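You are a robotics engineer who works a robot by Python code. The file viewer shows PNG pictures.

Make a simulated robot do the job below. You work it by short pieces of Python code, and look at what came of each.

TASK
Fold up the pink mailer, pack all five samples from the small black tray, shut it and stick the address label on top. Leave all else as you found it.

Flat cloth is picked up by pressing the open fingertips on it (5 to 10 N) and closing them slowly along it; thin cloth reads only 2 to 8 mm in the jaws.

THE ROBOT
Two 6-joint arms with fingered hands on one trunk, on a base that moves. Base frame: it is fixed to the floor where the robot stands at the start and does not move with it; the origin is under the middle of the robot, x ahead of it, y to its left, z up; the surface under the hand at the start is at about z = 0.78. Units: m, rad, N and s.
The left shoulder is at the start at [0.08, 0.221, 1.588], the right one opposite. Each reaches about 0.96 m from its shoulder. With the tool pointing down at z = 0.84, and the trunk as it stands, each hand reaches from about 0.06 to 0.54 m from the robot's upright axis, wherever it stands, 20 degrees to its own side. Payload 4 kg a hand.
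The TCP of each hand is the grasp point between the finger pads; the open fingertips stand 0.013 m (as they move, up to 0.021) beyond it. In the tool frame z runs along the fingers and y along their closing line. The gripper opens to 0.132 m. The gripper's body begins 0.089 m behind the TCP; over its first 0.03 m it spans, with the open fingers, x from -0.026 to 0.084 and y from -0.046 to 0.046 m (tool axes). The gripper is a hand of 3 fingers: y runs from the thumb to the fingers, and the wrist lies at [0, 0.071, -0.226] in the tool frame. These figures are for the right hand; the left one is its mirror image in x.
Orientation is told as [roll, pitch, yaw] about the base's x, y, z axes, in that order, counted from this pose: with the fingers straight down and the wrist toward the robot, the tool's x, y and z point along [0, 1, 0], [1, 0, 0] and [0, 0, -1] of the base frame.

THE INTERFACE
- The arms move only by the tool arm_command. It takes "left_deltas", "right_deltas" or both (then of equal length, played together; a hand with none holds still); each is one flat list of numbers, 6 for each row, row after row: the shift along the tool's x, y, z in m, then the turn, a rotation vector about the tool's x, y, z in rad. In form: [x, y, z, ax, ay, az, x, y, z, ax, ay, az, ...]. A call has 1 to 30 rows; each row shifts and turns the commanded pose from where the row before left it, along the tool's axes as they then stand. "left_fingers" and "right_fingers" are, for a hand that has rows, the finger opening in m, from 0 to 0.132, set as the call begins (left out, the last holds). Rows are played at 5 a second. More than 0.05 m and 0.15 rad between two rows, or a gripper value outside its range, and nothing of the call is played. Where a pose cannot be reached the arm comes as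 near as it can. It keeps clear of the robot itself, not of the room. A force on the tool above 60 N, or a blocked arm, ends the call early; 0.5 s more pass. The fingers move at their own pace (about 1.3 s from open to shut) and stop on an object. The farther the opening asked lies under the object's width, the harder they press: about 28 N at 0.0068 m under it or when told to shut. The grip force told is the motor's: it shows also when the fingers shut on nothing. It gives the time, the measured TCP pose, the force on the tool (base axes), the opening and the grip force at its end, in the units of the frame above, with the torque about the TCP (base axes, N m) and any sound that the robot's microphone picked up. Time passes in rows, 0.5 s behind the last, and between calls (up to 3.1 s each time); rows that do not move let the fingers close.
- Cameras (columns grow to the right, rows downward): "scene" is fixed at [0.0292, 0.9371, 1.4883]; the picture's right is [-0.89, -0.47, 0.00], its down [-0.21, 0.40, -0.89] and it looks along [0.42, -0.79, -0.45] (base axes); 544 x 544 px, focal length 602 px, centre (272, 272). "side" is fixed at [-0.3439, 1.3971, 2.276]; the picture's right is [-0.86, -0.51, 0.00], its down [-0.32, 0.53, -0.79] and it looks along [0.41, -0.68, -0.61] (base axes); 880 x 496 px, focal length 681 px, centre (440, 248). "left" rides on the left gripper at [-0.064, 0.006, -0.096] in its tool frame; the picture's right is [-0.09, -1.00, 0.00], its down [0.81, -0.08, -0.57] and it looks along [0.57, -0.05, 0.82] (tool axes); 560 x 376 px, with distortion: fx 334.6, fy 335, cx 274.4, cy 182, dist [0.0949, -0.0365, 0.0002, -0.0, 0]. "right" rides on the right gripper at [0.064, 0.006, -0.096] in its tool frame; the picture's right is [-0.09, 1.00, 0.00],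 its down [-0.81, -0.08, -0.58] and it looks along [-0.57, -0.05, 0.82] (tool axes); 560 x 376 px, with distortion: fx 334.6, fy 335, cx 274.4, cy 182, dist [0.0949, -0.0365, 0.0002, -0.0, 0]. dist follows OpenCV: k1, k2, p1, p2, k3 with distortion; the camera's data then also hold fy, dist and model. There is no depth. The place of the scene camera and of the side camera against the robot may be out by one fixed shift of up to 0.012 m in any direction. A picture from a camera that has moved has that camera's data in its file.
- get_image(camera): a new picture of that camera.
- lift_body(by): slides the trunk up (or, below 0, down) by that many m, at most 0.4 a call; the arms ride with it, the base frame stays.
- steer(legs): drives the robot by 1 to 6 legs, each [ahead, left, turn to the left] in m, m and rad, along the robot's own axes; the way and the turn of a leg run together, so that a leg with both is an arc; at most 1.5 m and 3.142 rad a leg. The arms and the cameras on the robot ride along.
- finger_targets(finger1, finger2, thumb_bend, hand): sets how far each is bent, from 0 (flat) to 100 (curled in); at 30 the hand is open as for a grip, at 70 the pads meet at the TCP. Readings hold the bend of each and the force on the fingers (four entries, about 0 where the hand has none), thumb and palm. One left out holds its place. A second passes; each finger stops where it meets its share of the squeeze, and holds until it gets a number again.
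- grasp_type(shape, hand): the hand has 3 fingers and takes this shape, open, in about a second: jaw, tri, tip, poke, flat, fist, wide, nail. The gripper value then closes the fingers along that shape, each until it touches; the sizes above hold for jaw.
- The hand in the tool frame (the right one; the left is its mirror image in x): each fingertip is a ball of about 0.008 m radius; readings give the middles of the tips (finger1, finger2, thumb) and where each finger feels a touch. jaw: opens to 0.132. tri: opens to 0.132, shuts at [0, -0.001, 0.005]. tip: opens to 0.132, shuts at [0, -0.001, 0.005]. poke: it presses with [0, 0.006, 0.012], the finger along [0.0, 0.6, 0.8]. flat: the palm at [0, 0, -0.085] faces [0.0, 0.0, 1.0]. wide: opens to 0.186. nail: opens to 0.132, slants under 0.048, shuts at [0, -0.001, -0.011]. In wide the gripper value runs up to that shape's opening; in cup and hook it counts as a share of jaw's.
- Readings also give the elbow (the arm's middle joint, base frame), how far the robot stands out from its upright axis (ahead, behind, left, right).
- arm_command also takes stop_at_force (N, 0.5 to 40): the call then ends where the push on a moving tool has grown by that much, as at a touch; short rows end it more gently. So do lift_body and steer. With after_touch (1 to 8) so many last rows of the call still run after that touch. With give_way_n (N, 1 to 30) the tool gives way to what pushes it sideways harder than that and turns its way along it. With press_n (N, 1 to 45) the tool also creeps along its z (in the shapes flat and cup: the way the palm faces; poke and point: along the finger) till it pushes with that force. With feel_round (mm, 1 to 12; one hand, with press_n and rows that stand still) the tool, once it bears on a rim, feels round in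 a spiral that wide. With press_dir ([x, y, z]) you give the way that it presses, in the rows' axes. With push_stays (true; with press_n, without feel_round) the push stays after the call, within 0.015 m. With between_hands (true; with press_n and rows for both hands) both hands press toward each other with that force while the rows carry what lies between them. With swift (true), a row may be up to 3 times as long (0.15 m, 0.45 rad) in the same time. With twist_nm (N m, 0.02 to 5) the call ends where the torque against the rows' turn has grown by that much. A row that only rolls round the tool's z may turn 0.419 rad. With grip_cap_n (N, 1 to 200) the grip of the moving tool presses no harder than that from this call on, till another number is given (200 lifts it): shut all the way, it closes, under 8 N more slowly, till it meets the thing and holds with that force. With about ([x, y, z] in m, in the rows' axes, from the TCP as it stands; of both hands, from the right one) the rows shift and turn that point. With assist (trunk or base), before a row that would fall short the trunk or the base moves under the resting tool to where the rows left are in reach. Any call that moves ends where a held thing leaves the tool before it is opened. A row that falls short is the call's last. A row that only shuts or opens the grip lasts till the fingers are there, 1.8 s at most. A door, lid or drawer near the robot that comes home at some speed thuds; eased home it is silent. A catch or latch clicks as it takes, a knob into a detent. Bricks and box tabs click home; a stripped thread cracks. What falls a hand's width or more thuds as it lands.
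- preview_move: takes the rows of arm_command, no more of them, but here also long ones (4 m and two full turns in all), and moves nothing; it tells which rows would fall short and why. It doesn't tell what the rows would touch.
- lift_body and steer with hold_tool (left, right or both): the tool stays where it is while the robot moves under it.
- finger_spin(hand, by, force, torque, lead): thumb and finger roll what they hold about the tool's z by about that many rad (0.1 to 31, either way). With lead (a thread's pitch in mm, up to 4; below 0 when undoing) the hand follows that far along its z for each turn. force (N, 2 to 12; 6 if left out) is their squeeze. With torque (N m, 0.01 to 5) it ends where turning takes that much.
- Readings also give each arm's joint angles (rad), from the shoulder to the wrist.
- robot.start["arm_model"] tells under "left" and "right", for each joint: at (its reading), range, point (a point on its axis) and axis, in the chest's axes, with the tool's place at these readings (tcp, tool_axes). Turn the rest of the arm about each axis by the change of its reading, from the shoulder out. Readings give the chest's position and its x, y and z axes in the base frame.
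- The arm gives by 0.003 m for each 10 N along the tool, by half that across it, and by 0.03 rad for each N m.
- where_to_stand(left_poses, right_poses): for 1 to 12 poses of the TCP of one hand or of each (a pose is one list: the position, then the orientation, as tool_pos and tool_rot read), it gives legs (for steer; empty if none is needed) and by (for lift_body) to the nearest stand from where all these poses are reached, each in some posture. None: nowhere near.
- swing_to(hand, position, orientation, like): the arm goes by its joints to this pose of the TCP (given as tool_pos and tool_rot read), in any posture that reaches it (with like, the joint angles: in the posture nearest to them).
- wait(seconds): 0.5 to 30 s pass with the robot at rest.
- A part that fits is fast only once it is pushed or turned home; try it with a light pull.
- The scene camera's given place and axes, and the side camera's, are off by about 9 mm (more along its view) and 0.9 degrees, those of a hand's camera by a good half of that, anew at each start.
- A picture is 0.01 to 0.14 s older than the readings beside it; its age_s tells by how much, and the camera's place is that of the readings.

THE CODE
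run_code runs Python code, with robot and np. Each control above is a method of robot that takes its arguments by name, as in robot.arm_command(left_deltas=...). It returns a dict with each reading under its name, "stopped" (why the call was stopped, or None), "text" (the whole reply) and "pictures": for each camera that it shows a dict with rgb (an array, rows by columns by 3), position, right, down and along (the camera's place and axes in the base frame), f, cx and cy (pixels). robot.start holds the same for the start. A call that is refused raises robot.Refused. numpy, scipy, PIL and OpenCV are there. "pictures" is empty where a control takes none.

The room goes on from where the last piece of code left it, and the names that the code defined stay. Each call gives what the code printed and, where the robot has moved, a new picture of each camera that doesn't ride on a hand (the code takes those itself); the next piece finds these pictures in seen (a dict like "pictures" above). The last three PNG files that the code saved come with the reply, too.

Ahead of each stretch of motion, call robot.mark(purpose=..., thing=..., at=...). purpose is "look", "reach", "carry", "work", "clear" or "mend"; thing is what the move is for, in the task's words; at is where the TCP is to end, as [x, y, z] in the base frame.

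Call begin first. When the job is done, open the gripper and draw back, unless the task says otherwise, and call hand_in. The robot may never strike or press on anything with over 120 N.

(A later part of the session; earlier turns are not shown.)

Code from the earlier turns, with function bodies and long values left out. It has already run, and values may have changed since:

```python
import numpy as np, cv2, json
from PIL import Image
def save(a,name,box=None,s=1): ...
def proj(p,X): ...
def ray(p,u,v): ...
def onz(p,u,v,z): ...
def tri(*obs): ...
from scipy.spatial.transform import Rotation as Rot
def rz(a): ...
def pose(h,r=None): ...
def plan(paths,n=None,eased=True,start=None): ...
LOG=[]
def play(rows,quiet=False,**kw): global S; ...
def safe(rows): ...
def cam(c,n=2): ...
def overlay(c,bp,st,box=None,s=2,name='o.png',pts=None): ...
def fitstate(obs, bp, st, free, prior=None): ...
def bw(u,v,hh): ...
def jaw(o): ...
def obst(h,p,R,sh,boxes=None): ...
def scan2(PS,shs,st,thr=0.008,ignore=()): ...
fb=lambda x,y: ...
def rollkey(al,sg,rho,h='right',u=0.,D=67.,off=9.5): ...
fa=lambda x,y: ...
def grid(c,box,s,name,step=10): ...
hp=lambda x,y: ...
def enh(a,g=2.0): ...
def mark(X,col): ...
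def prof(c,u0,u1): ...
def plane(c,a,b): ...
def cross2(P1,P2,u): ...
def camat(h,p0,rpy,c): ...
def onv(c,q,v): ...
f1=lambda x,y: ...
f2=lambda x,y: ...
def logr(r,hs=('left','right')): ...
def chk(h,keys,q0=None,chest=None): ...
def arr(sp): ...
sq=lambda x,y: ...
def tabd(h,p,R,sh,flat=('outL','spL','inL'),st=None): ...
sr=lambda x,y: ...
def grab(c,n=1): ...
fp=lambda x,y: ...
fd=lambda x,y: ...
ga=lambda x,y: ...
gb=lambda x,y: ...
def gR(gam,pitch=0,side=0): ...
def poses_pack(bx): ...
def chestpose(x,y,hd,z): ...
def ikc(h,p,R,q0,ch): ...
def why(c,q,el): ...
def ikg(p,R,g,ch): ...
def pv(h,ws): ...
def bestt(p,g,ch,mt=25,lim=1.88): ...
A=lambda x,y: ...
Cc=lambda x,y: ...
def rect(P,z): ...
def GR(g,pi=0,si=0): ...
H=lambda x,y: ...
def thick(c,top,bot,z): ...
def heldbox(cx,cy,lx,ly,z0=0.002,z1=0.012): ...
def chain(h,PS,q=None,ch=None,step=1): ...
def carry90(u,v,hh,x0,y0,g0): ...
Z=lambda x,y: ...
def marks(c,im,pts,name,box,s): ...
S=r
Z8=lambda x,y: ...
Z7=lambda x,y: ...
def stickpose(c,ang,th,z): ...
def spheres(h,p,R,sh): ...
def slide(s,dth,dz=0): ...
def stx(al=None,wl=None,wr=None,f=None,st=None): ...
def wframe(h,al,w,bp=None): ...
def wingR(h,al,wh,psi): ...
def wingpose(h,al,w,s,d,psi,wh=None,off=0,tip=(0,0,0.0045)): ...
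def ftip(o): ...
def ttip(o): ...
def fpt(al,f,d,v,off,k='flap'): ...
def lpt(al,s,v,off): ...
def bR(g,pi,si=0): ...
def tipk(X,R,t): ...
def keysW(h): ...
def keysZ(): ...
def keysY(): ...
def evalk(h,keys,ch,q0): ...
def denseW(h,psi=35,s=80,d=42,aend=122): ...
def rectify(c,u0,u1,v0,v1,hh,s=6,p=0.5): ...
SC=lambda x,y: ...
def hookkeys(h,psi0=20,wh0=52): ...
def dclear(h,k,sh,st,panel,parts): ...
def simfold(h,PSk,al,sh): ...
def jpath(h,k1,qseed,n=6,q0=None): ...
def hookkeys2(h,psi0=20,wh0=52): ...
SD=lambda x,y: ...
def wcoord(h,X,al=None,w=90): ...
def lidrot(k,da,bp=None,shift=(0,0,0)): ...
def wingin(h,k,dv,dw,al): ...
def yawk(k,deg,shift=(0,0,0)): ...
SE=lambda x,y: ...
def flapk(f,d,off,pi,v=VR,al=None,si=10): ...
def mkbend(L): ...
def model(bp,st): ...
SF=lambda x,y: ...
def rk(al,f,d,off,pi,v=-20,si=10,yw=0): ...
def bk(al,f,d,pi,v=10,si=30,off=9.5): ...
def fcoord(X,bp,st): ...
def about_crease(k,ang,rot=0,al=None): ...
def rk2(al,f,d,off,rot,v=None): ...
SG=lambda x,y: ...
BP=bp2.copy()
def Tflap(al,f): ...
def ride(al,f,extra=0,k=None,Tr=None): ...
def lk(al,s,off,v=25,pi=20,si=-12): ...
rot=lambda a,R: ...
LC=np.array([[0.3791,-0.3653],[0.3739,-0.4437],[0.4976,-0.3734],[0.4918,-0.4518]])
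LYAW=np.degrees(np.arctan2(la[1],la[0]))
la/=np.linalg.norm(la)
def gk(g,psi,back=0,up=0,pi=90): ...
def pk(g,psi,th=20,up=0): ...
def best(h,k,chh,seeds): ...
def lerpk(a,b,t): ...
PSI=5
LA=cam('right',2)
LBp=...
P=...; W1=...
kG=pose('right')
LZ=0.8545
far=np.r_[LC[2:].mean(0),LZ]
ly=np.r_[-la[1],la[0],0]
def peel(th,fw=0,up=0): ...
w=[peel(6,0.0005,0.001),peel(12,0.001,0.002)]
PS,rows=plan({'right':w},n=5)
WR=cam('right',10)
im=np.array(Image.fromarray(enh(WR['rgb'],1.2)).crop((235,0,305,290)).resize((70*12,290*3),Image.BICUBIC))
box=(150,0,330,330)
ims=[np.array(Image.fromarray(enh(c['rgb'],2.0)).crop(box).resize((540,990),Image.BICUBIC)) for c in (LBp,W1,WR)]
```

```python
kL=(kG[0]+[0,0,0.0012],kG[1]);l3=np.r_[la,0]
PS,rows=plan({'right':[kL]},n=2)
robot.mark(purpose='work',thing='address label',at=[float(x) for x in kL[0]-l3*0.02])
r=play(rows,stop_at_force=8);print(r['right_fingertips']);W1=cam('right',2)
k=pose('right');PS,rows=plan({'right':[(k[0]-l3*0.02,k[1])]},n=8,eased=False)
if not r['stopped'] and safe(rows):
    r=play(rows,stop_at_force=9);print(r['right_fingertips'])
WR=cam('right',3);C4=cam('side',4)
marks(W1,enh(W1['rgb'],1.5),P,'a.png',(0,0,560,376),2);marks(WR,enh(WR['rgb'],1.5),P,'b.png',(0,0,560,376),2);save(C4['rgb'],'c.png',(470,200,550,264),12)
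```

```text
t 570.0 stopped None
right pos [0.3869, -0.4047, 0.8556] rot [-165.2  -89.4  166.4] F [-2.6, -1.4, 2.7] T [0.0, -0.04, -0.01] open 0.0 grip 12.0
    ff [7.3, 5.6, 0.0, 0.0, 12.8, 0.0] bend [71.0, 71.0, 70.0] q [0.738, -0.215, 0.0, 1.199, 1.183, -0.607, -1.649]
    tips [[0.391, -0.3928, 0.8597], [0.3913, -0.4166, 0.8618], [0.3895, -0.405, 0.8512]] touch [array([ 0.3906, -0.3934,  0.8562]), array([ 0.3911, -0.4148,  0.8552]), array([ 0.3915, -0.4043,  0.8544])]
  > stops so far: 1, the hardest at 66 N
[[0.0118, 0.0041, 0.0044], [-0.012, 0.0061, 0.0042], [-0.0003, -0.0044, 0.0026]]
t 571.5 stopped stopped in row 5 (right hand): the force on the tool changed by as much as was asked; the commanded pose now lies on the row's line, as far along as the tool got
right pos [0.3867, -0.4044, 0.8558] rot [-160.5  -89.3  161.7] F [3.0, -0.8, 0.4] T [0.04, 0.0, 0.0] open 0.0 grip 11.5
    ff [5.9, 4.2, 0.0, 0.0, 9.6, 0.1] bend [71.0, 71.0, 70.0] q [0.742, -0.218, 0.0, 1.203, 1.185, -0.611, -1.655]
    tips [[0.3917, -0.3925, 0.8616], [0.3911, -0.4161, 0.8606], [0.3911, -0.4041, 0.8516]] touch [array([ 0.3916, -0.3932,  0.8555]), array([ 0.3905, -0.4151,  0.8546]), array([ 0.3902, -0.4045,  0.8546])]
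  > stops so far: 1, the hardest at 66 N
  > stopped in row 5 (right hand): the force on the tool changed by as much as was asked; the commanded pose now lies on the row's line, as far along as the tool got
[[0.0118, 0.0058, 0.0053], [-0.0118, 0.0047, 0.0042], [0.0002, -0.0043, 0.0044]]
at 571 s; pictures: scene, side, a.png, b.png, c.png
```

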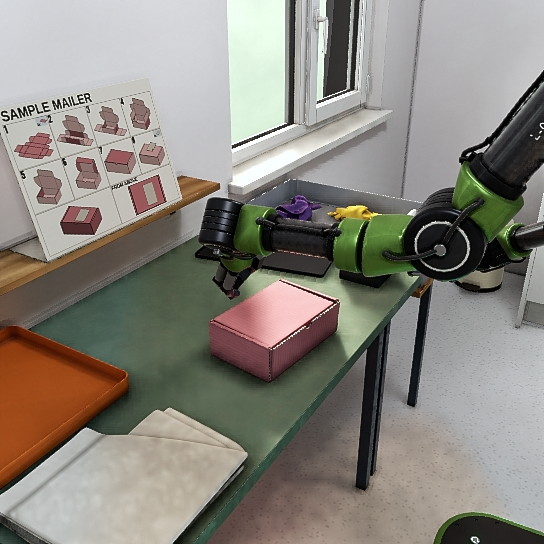

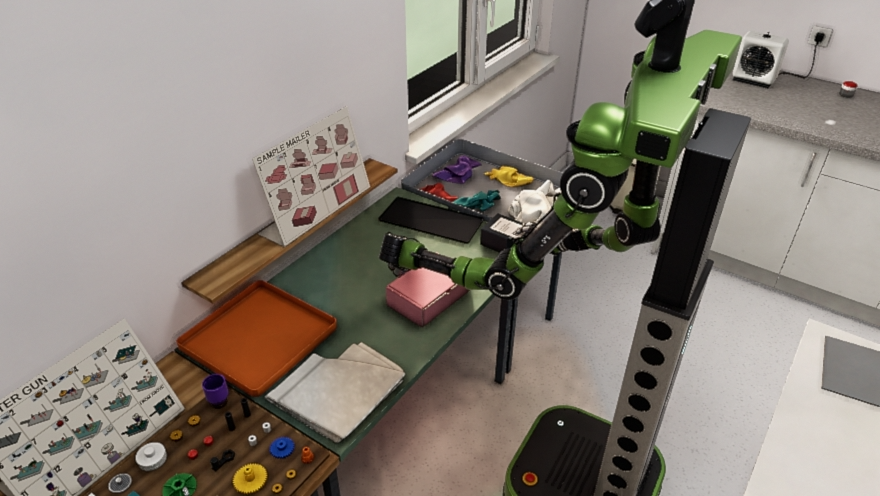

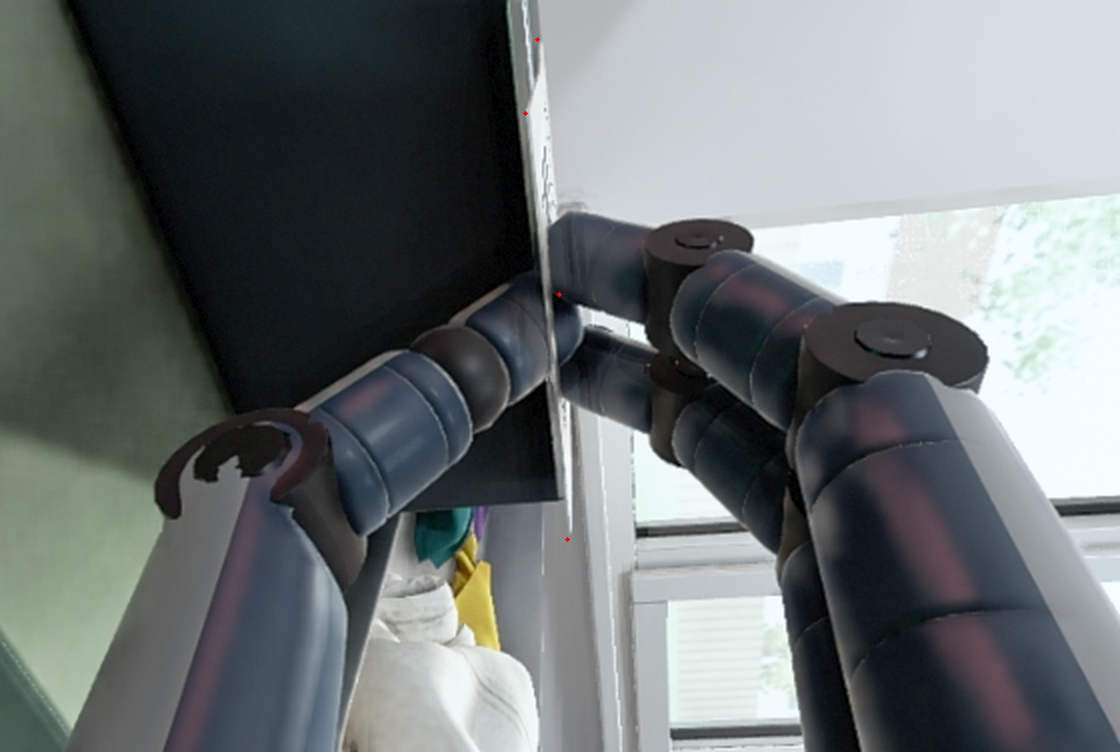

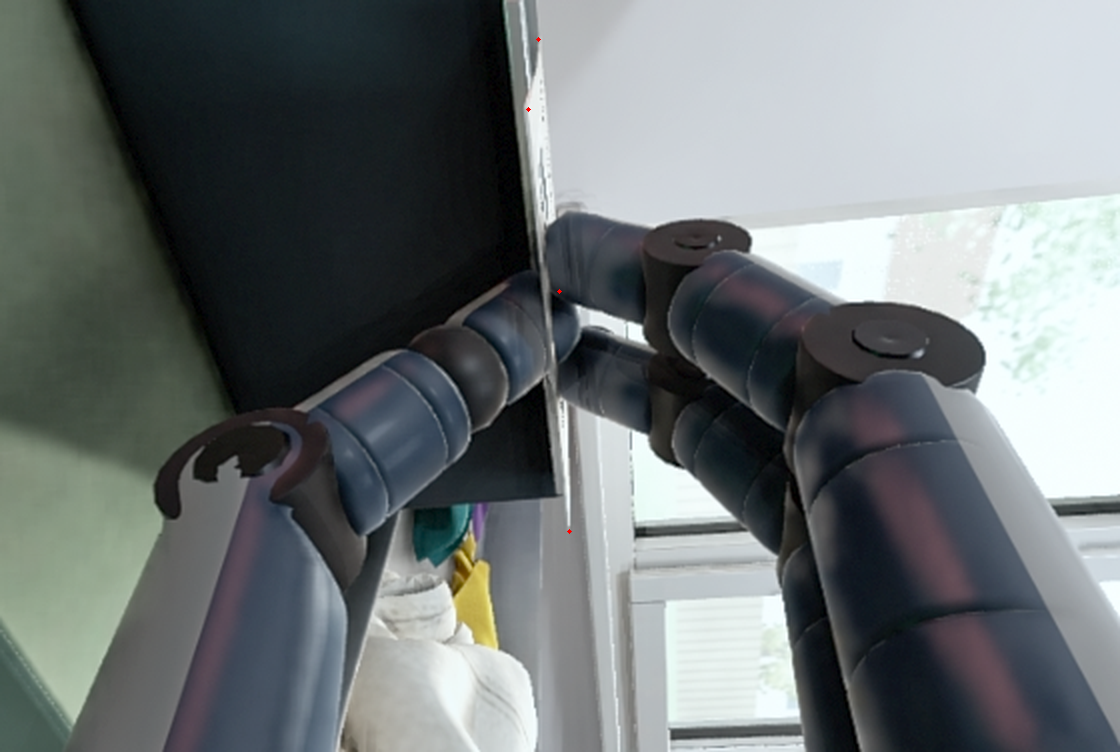

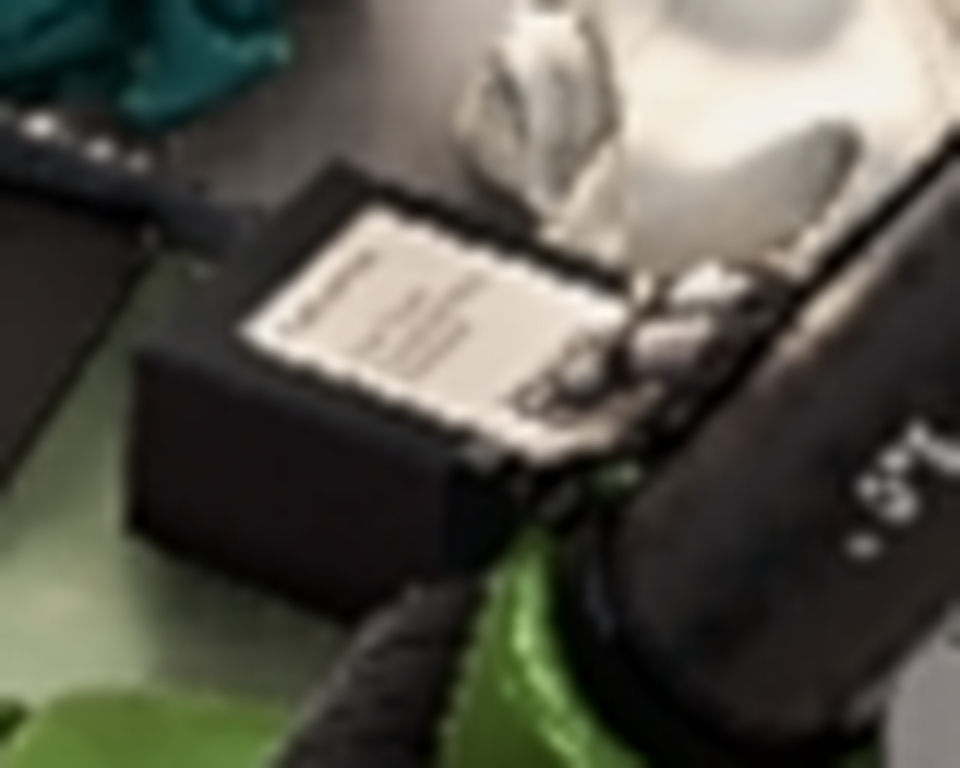

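```python
k=pose('right');PS,rows=plan({'right':[(k[0]-l3*0.018+[0,0,0.006],k[1])]},n=12,eased=False)
if safe(rows):
    robot.mark(purpose='work',thing='address label',at=[float(x) for x in PS['right'][-1][0]])
    r=play(rows,stop_at_force=13);print(r['right_fingertips'])
WR=cam('right',3);C4=cam('side',4)
marks(WR,enh(WR['rgb'],1.5),P,'b.png',(0,0,560,376),2);save(C4['rgb'],'c.png',(470,200,550,264),12)
```

```text
t 574.3 stopped None
right pos [0.3669, -0.4027, 0.8612] rot [-156.6  -89.5  157.8] F [0.6, 0.5, -0.6] T [0.0, 0.01, 0.0] open 0.0 grip 12.2
    ff [5.8, 4.9, 0.1, 0.0, 10.6, 0.0] bend [72.0, 71.0, 70.0] q [0.794, -0.264, 0.0, 1.258, 1.162, -0.654, -1.665]
    tips [[0.3707, -0.3903, 0.8651], [0.3713, -0.4144, 0.866], [0.3713, -0.4024, 0.8569]] touch [array([ 0.3709, -0.3916,  0.8586]), array([ 0.3713, -0.4147,  0.8614]), array([ 0.3711, -0.4025,  0.8595])]
  > stops so far: 1, the hardest at 66 N
[[0.0123, 0.0039, 0.0041], [-0.0118, 0.0047, 0.0042], [0.0002, -0.0043, 0.0044]]
at 574 s; pictures: scene, side, b.png, c.png
```

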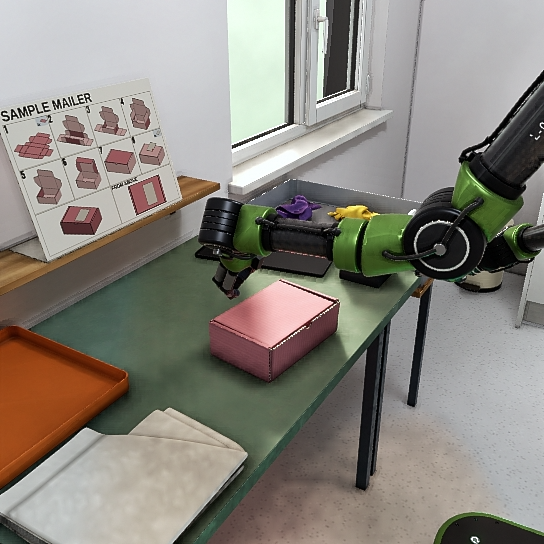

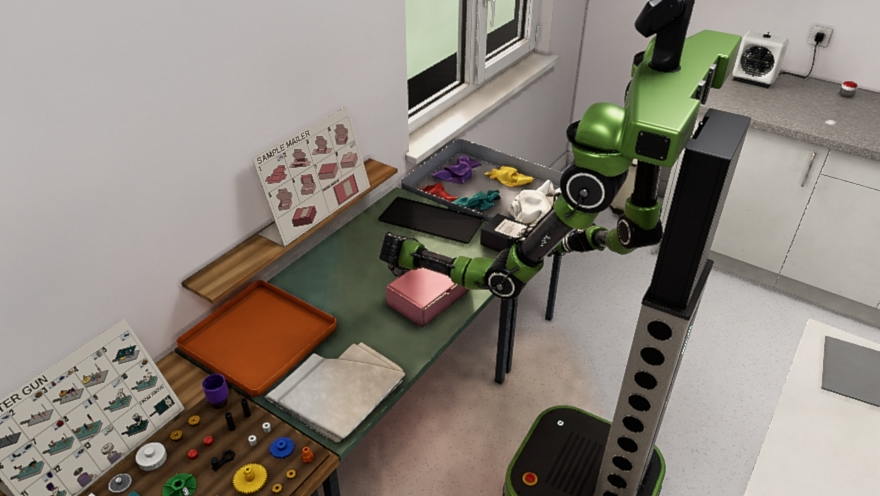

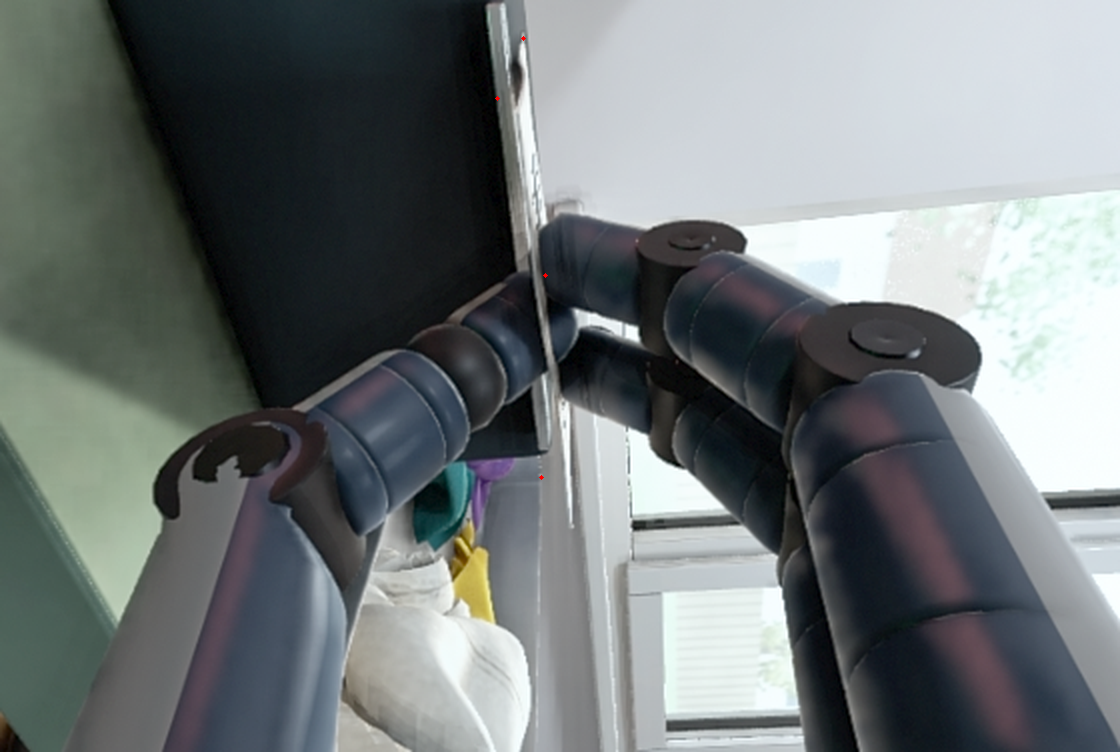

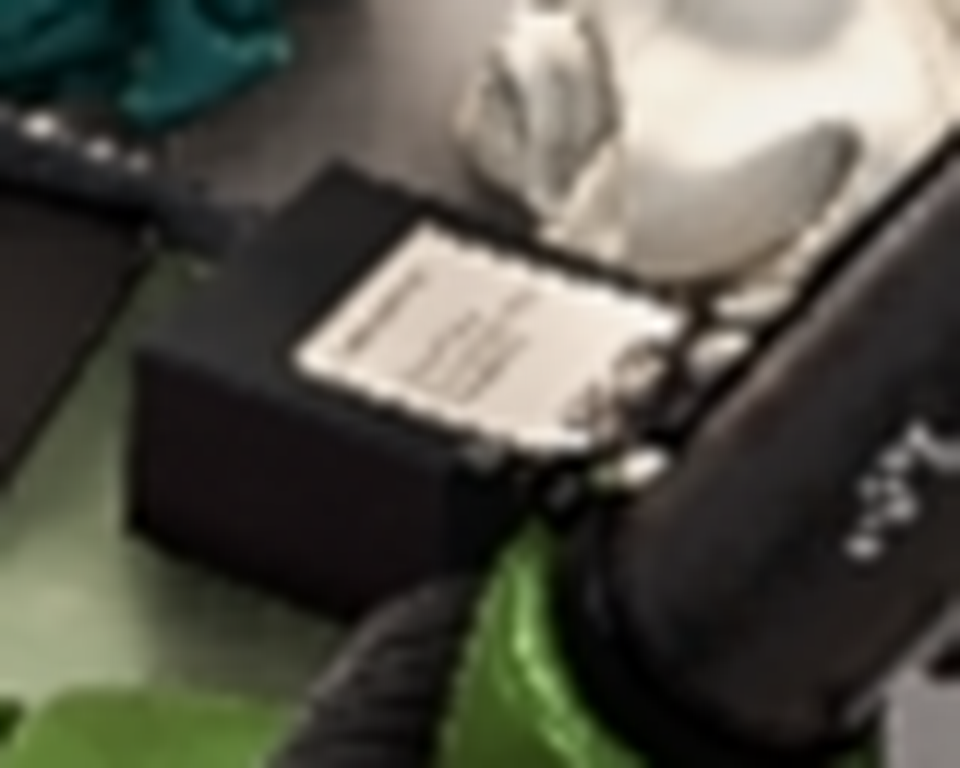

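```python
k=pose('right')
w=[(k[0]+[0.002,0.004,0.03],k[1]),(k[0]+[0.022,0.05,0.066],rz(-2)@k[1]),(k[0]+[0.05,0.13,0.075],rz(-4)@k[1])]
PS,rows=plan({'right':w},n=8);o=chain('right',PS);print([x[3] for x in o][::2])
if safe(rows):
    robot.mark(purpose='carry',thing='address label',at=[float(x) for x in pk(0,PSI)[0]])
    r=play(rows);print(r['right_fingertips'])
WR=cam('right',3);C4=cam('side',6);C3=cam('scene',6);WL=cam('left',2)
save(enh(WR['rgb'],1.2),'a.png',None,2);save(C3['rgb'],'b.png',(280,180,440,320),6);save(C4['rgb'],'c.png',(440,190,560,290),8)
```

```text
ik worst row 7 32 q4 1.61 q6 -0.33 q7 -0.07 el -36 -210 | maxstep 0.43 | end 29 q4 1.61 q6 -0.34 q7 0.13 el -33 -217
['0 q4 1.25 q6 -0.65 q7 -1.66 el 35 -177', '0 q4 1.42 q6 -0.67 q7 -1.48 el 16 -162', '15 q4 1.58 q6 -0.51 q7 -1.09 el -20 -165', '32 q4 1.61 q6 -0.36 q7 -0.51 el -36 -193', '29 q4 1.61 q6 -0.34 q7 0.13 el -33 -217']
preview: right hand would fall short: row 5, 6, 7, 8 (row 5: the arm would meet the robot's body; short by 0.013 m and 0.0 rad; another posture of the arm reaches the last pose; with assist the robot looks for a place from which the rows are in reach)
right fingertips at the last pose, as now bent (base frame): [[0.422, -0.261, 0.94], [0.421, -0.285, 0.941], [0.421, -0.273, 0.931]]
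at 574 s; pictures: scene, side, a.png, b.png, c.png
```

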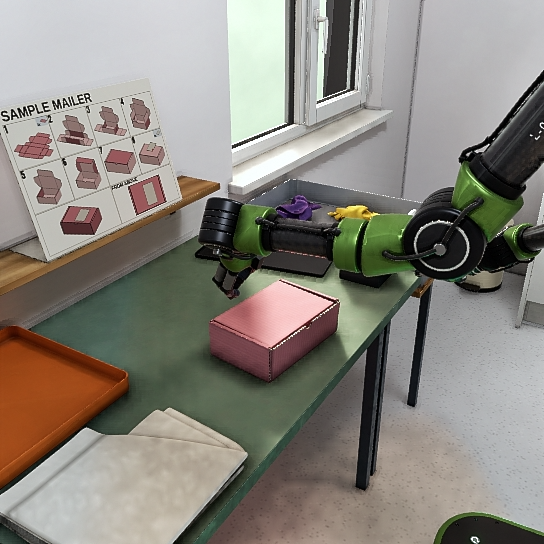

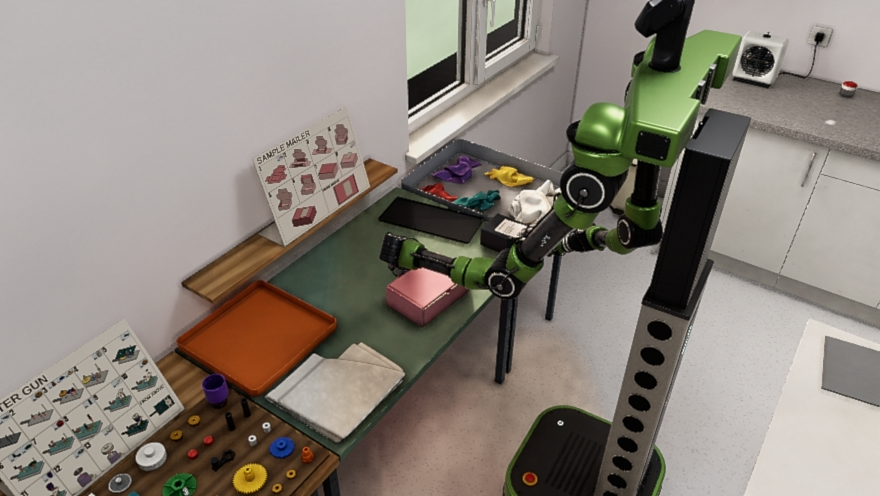

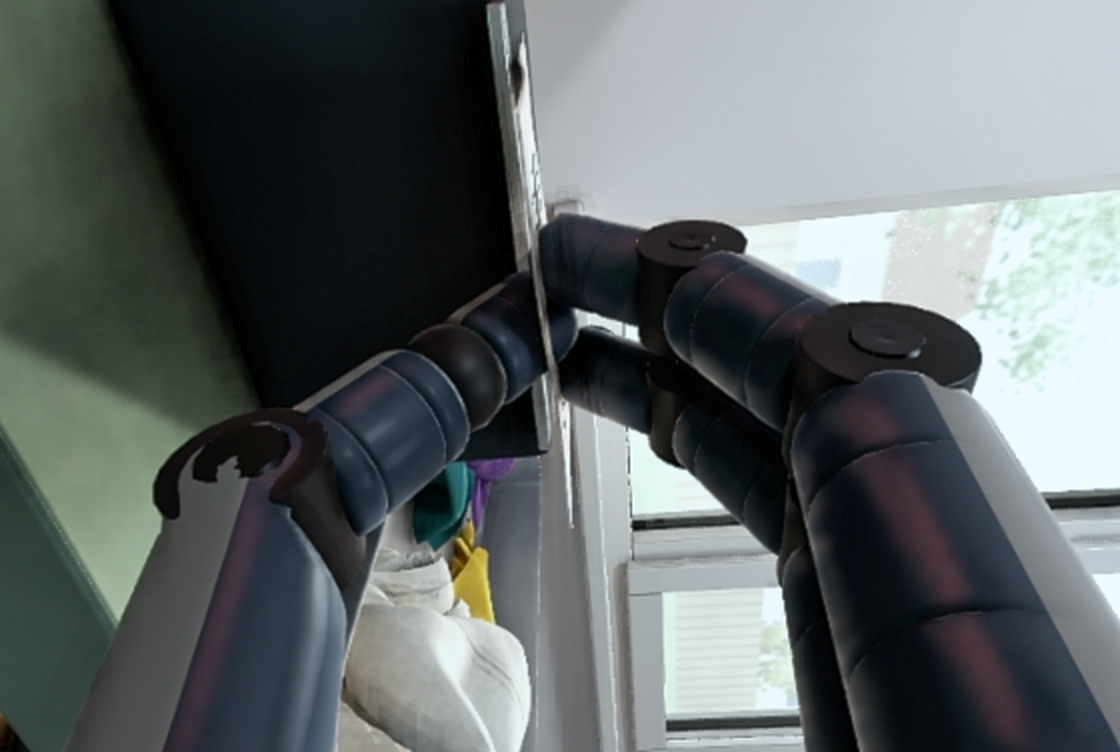

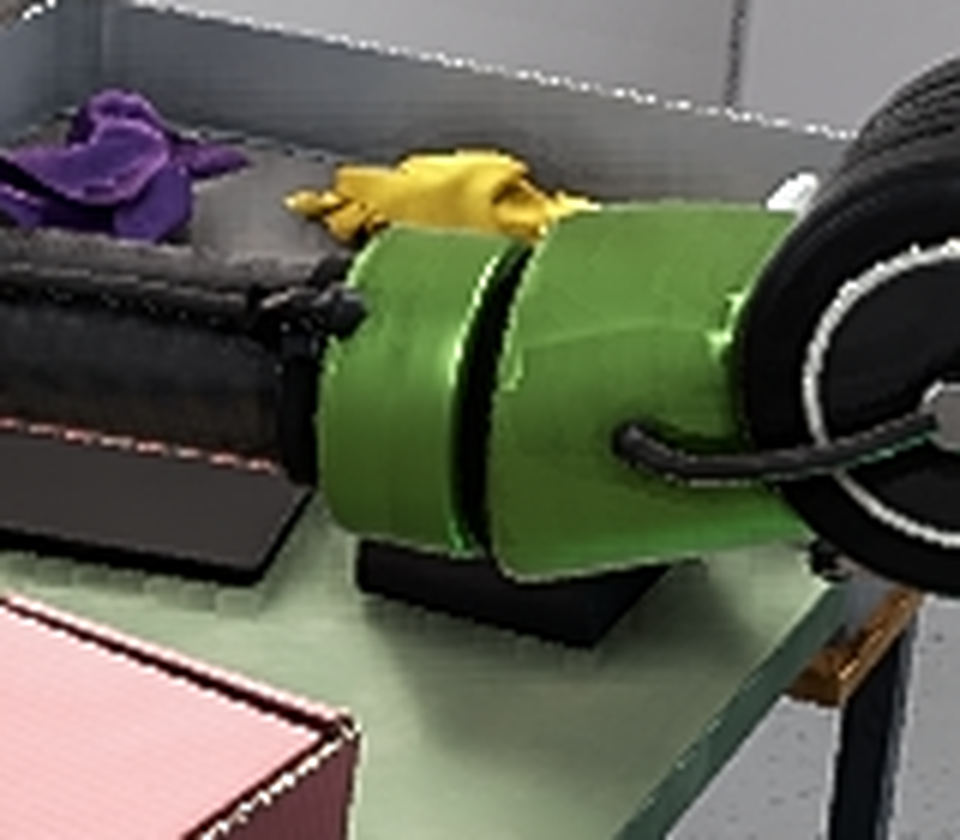

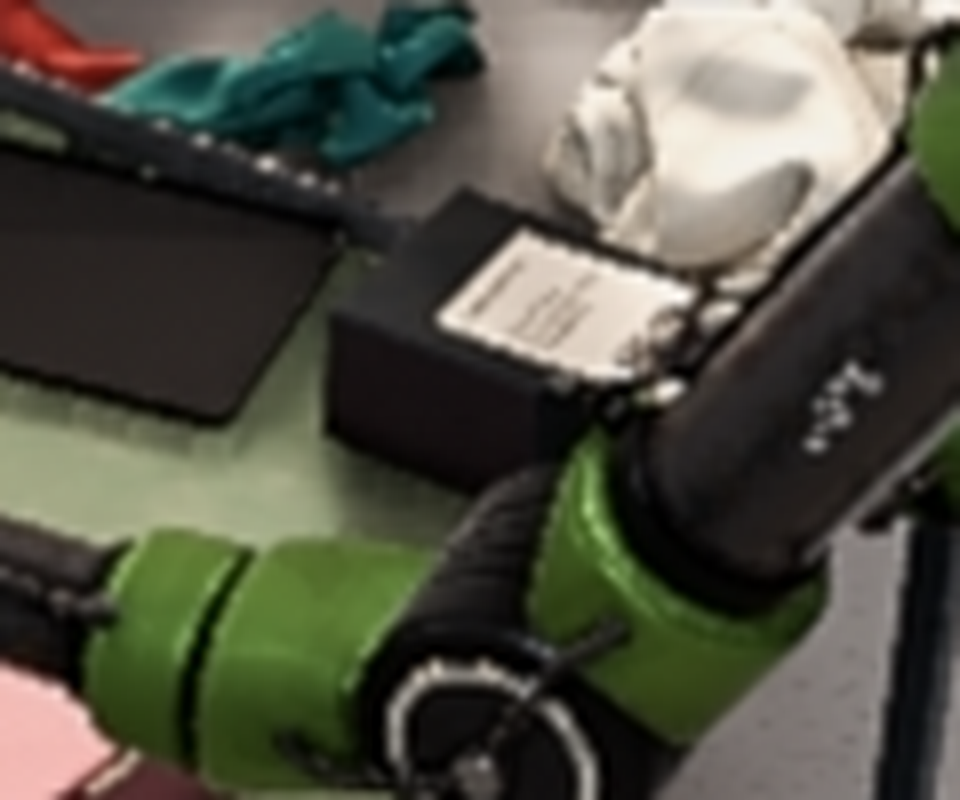

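```python
k=pose('right');y0=LYAW+PSI
Rk=lambda yw,pi:rz(yw)@gR(0,pi,0)
w=[((0.372,-0.402,0.887),Rk(y0,88)),((0.398,-0.388,0.921),Rk(y0,82)),((0.458,-0.31,0.936),Rk(y0-1,78)),((0.484,-0.20,0.942),Rk(y0-4,76))]
PS,rows=plan({'right':w},n=11);o=chain('right',PS);print([x[3] for x in o][::2])
print([obst('right',*kk,jaw(0),[(np.array([0.405,-0.47,0.78]),np.array([0.53,-0.345,0.856]))]) for kk in PS['right']])
if safe(rows):
    robot.mark(purpose='carry',thing='address label',at=[float(x) for x in pk(0,PSI)[0]])
    r=play(rows);print(r['right_fingertips'])
    WR=cam('right',3);C4=cam('side',6);C3=cam('scene',6);WL=cam('left',2)
    save(enh(WR['rgb'],1.2),'a.png',None,2);save(enh(WL['rgb'],1.2),'b.png',None,2);save(C4['rgb'],'c.png',(410,190,550,310),7)
```

```text
ik worst row 0 0 q4 1.25 q6 -0.65 q7 -1.66 el 35 -177 | maxstep 0.32 | end 0 q4 1.64 q6 -0.85 q7 0.39 el 39 -227
['0 q4 1.25 q6 -0.65 q7 -1.66 el 35 -177', '0 q4 1.46 q6 -0.70 q7 -1.33 el 17 -165', '0 q4 1.66 q6 -0.77 q7 -0.78 el 4 -178', '0 q4 1.67 q6 -0.75 q7 -0.37 el 9 -202', '0 q4 1.67 q6 -0.77 q7 0.01 el 19 -218', '0 q4 1.65 q6 -0.83 q7 0.33 el 36 -226']
[(28, 'f2tip'), (31, 'f2tip'), (41, 'f2tip'), (50, 'th'), (49, 'th'), (45, 'th'), (49, 'th'), (66, 'th'), (89, 'th'), (116, 'th'), (139, 'th'), (150, 'th')]
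t 577.0 stopped None
right pos [0.4839, -0.2004, 0.9411] rot [ -1.4 -76.   -1.5] F [0.8, 0.3, -0.8] T [0.03, 0.02, -0.03] open 0.0 grip 11.9
    ff [5.7, 4.9, 0.0, 0.0, 9.7, 0.0] bend [72.0, 71.0, 70.0] q [-0.243, -0.209, 0.0, 1.655, -0.237, -0.85, 0.398]
    tips [[0.4894, -0.1883, 0.9438], [0.4885, -0.2124, 0.9447], [0.4871, -0.2004, 0.9359]] touch [array([ 0.4877, -0.1889,  0.9375]), array([ 0.4866, -0.213 ,  0.9404]), array([ 0.4872, -0.2004,  0.9382])]
  > stops so far: 1, the hardest at 66 N
[[0.0123, 0.0039, 0.0041], [-0.0118, 0.0047, 0.0042], [0.0002, -0.0043, 0.0044]]
at 577 s; pictures: scene, side, a.png, b.png, c.png
```

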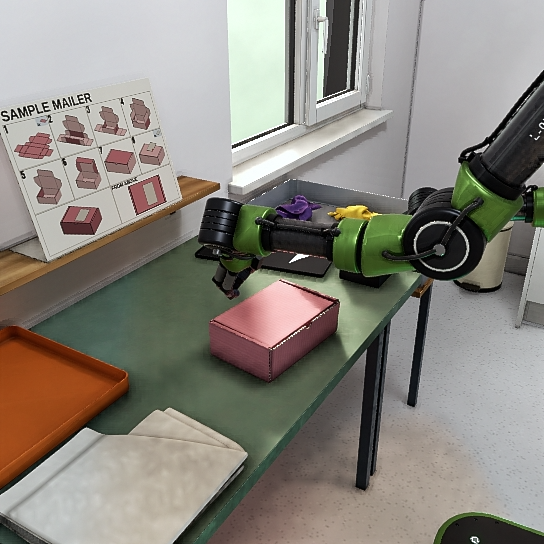

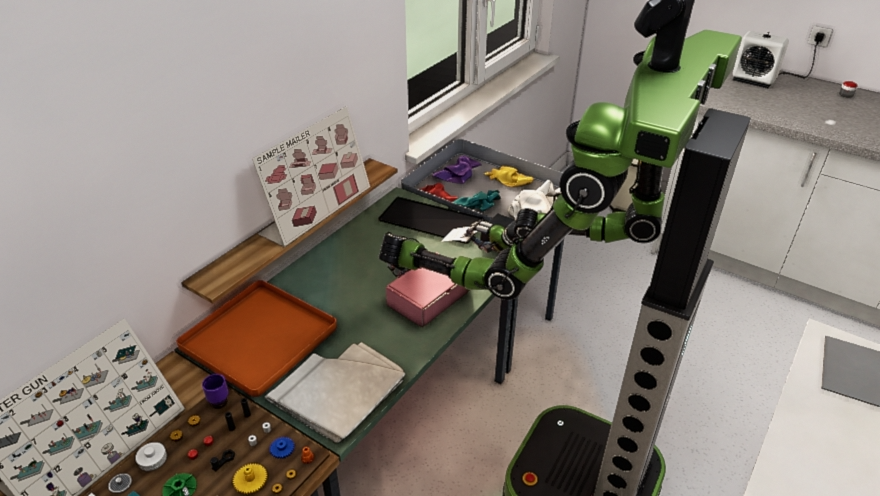

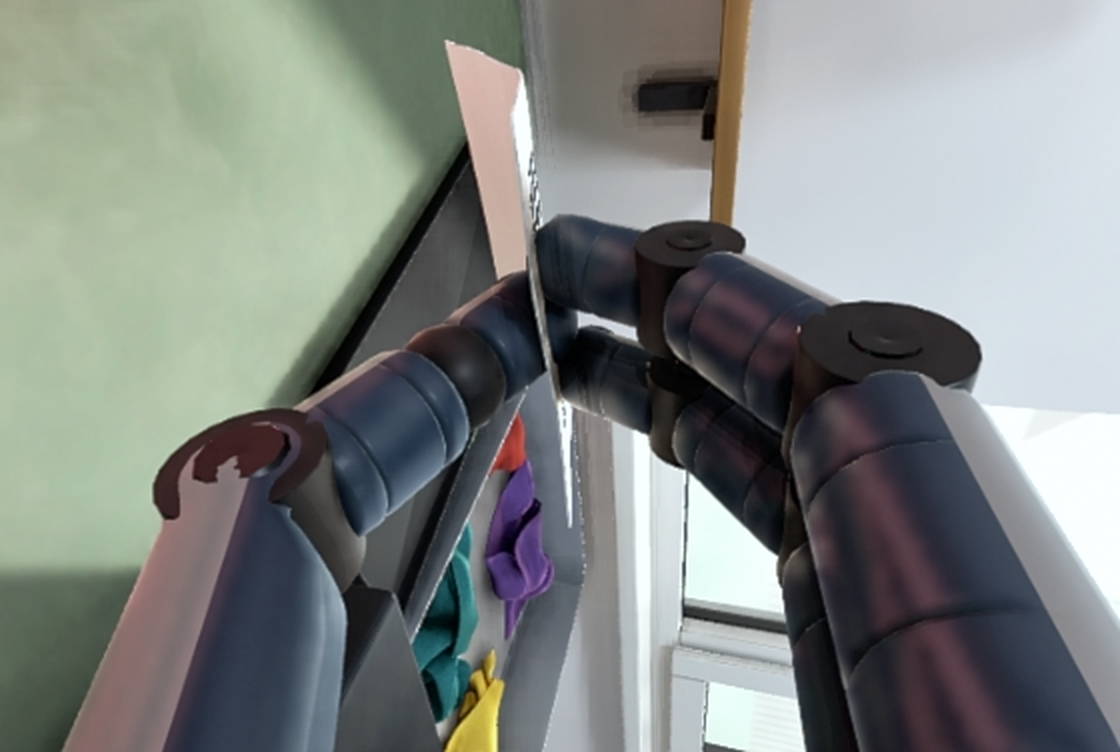

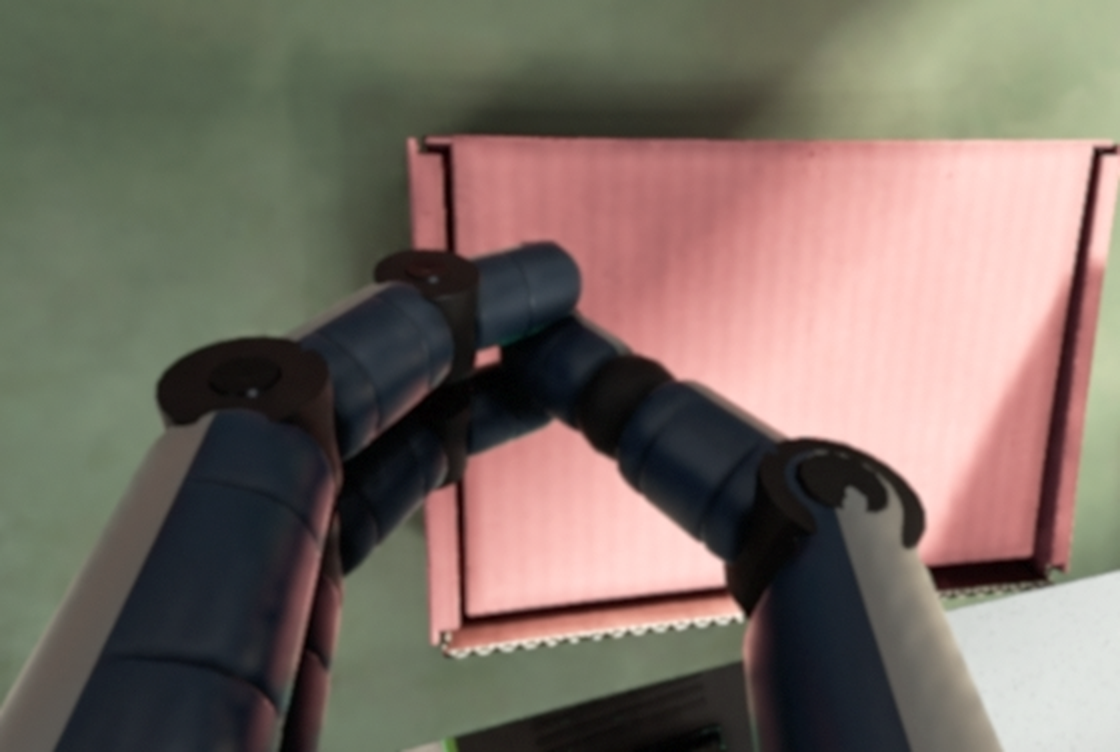

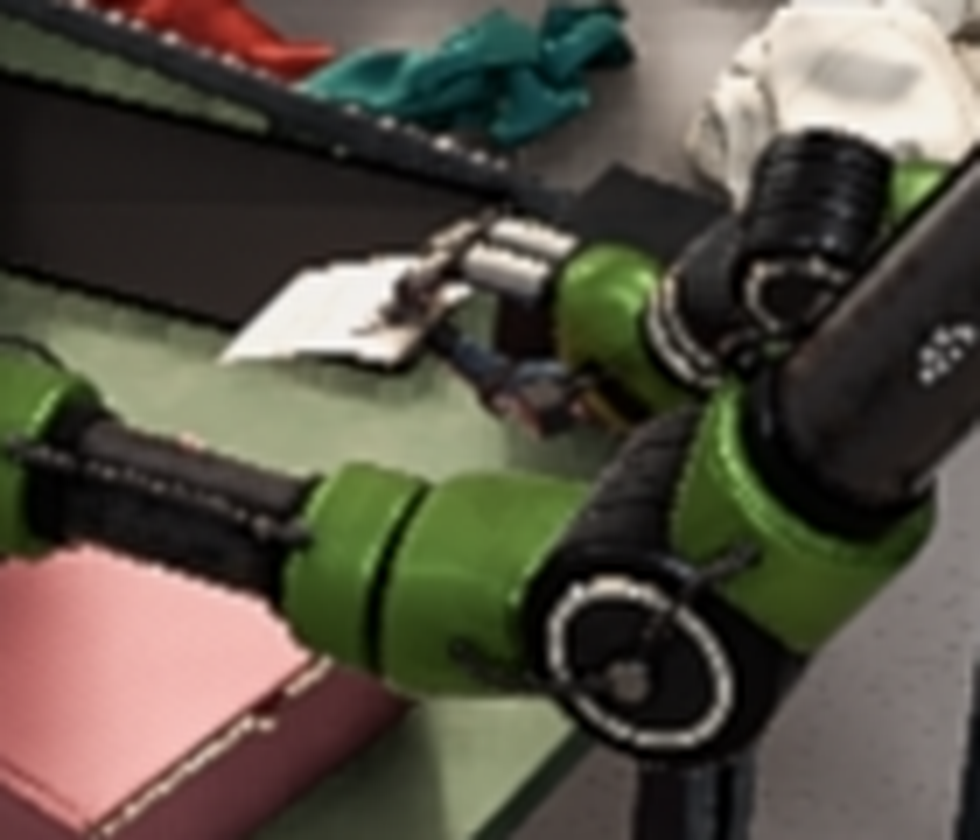

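```python
save(C3['rgb'],'a.png',(270,235,330,280),16)
pR,RR=pose('right')
X,res=tri((WR,*H(445,41)),(C4,410+220/7-.5,190+360/7-.5));print('far-left',np.round(X,4),res,np.round(RR.T@(X-pR)*1000,1))
def onplane_tool(c,px,y):
    d=ray(c,*px);o=RR.T@(c['position']-pR);d=RR.T@d;return np.round((o+d*(y-o[1])/d[1])*1000,1)
Tl=[np.round(kG[1].T@(np.r_[c,0.8545]-kG[0])*1000,1) for c in LC];print('as gripped',Tl)
for t in Tl: print(np.round((proj(WR,pR+RR@(t/1000))+0.5)*2))
obs=[(WL,('lid',156,108,-1.5),H(451,137)),(WL,('lid',156,-108,-1.5),H(1096,143)),(WL,('lid',306.5,108,-1.5),H(467,614)),(WL,('lid',306.5,-108,-1.5),H(1033,556)),
(WL,('outL',79.5,198,-1.5),H(408,138)),(WL,('outL',-79.5,198,-1.5),H(432,645)),(WL,('outR',-79.5,-198,-1.5),H(1068,572)),(WL,('front',-155.7,116),H(446,654)),
(C3,('outL',79.5,198),SG(147,510)),(C3,('outL',79.5,119),SG(153,668)),(C3,('outL',-79.5,119),SG(449,812)),(C3,('outR',-79.5,-119),SG(786,556))]
bp2,st2=fitstate(obs,BP,stx(181,f=87),['x','y','yaw','lid','front','back']);print(st2['lid']+st2['back'])
overlay(WL,bp2,st2,None,2,'b.png')
```

```text
far-left [ 0.5765 -0.1727  0.8899] [array([0.2, 0.2]), array([-0.,  0.])] [ 32.6 -27.4 100.8]
as gripped [array([39. ,  1.1, -7.6]), array([-39.2,   0.8, -14.2]), array([ 28.7,   0.5, 110.8]), array([-49.6,   0.2, 103.5])]
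[547. 119.]
[582. 543.]
[549.  41.]
[568. 296.]
bp [ 0.5273 -0.0164] -10.77 {'back': np.float64(88.6), 'lid': np.float64(92.7), 'wingL': 90, 'ebL': 90, 'flap': 87, 'ebR': 90.0, 'front': np.float64(85.1), 'efL': 90, 'efR': 90.0, 'outR': 90, 'spR': 90, 'inR': 90, 'tip': 0.0, 'outL': 90, 'spL': 90, 'inL': 90, 'wingR': 90, 'roll': 0.0, 'dz': 0.0} res [0.9, 0.8, -2.3, -0.4, 1.0, -0.2, 0.4, -0.7, 0.2, -1.1, -0.3, -0.2, -1.2, 0.8, -0.1, 0.0, 0.3, -0.5, 1.0, 0.1, 1.3, 0.3, 0.6, -0.5]
181.32028785599226
at 577 s; pictures: a.png, b.png
```

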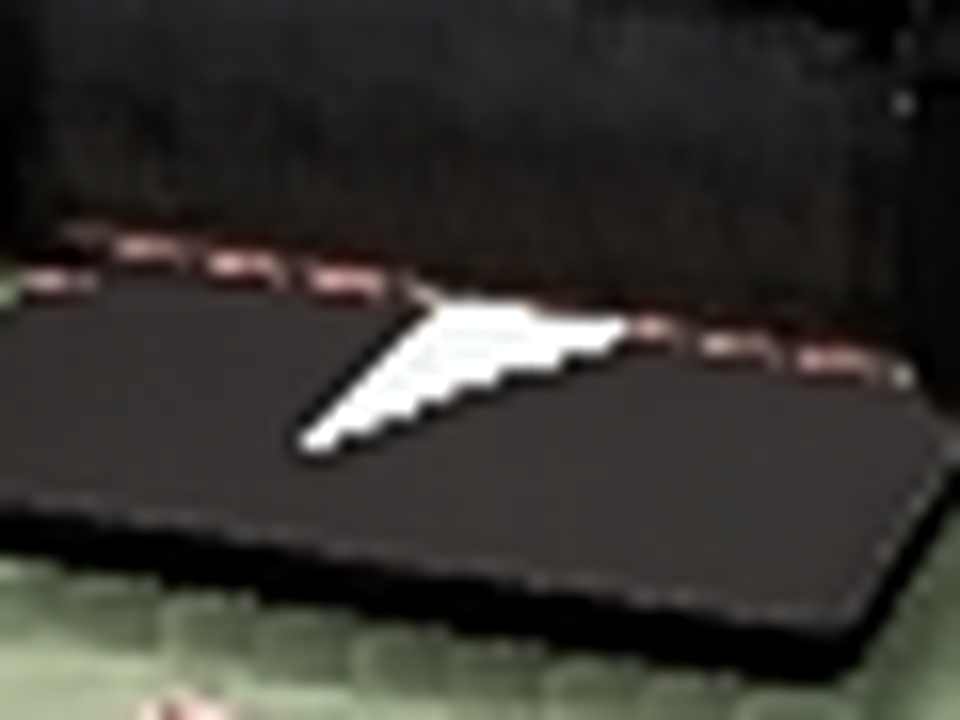

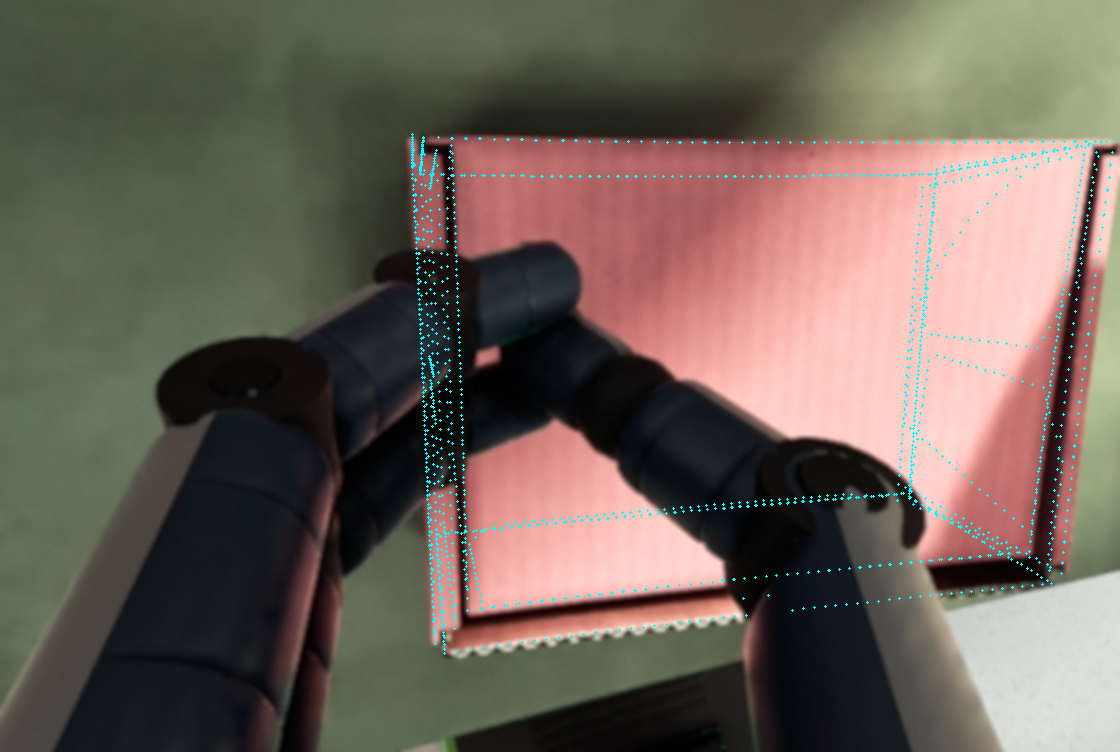

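```python
BP=bp2.copy();ST=dict(st2);BY=np.degrees(BP[2])
hov=(bw(-32,-17,147),Rk(BY+5,76))
PS,rows=plan({'right':[(bw(-27,-100,154),Rk(BY+6.5,76)),hov]},n=7);chain('right',PS);scan2(PS,{'left':jaw(0),'right':jaw(0)},ST,thr=0.02)
if safe(rows):
    robot.mark(purpose='carry',thing='address label',at=[float(x) for x in bw(-43,-17,104)])
    r=play(rows)
    WR=cam('right',3);C3=cam('scene',6);WL=cam('left',3)
    save(enh(WR['rgb'],1.2),'a.png',None,2);save(WL['rgb'],'b.png',None,2);save(C3['rgb'],'c.png',(180,220,380,400),5)
```

```text
ik worst row 0 0 q4 1.64 q6 -0.85 q7 0.39 el 39 -227 | maxstep 0.13 | end 0 q4 1.33 q6 -0.99 q7 1.01 el 122 -179
  near: {}
t 579.3 stopped None
right pos [0.4922, -0.0267, 0.9281] rot [  0.5 -76.   -6.6] F [-0.3, 0.3, 0.2] T [0.01, 0.0, -0.01] open 0.0 grip 11.6
    ff [5.5, 5.1, 0.1, 0.0, 9.5, 0.1] bend [72.0, 71.0, 70.0] q [-0.71, 0.056, 0.0, 1.346, -0.534, -1.005, 1.019]
    tips [[0.4979, -0.015, 0.9315], [0.4961, -0.039, 0.9316], [0.4954, -0.0268, 0.9229]] touch [array([ 0.4969, -0.0158,  0.9251]), array([ 0.4947, -0.0394,  0.9273]), array([ 0.4955, -0.0277,  0.9252])]
  > stops so far: 1, the hardest at 66 N
at 579 s; pictures: scene, side, a.png, b.png, c.png
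```

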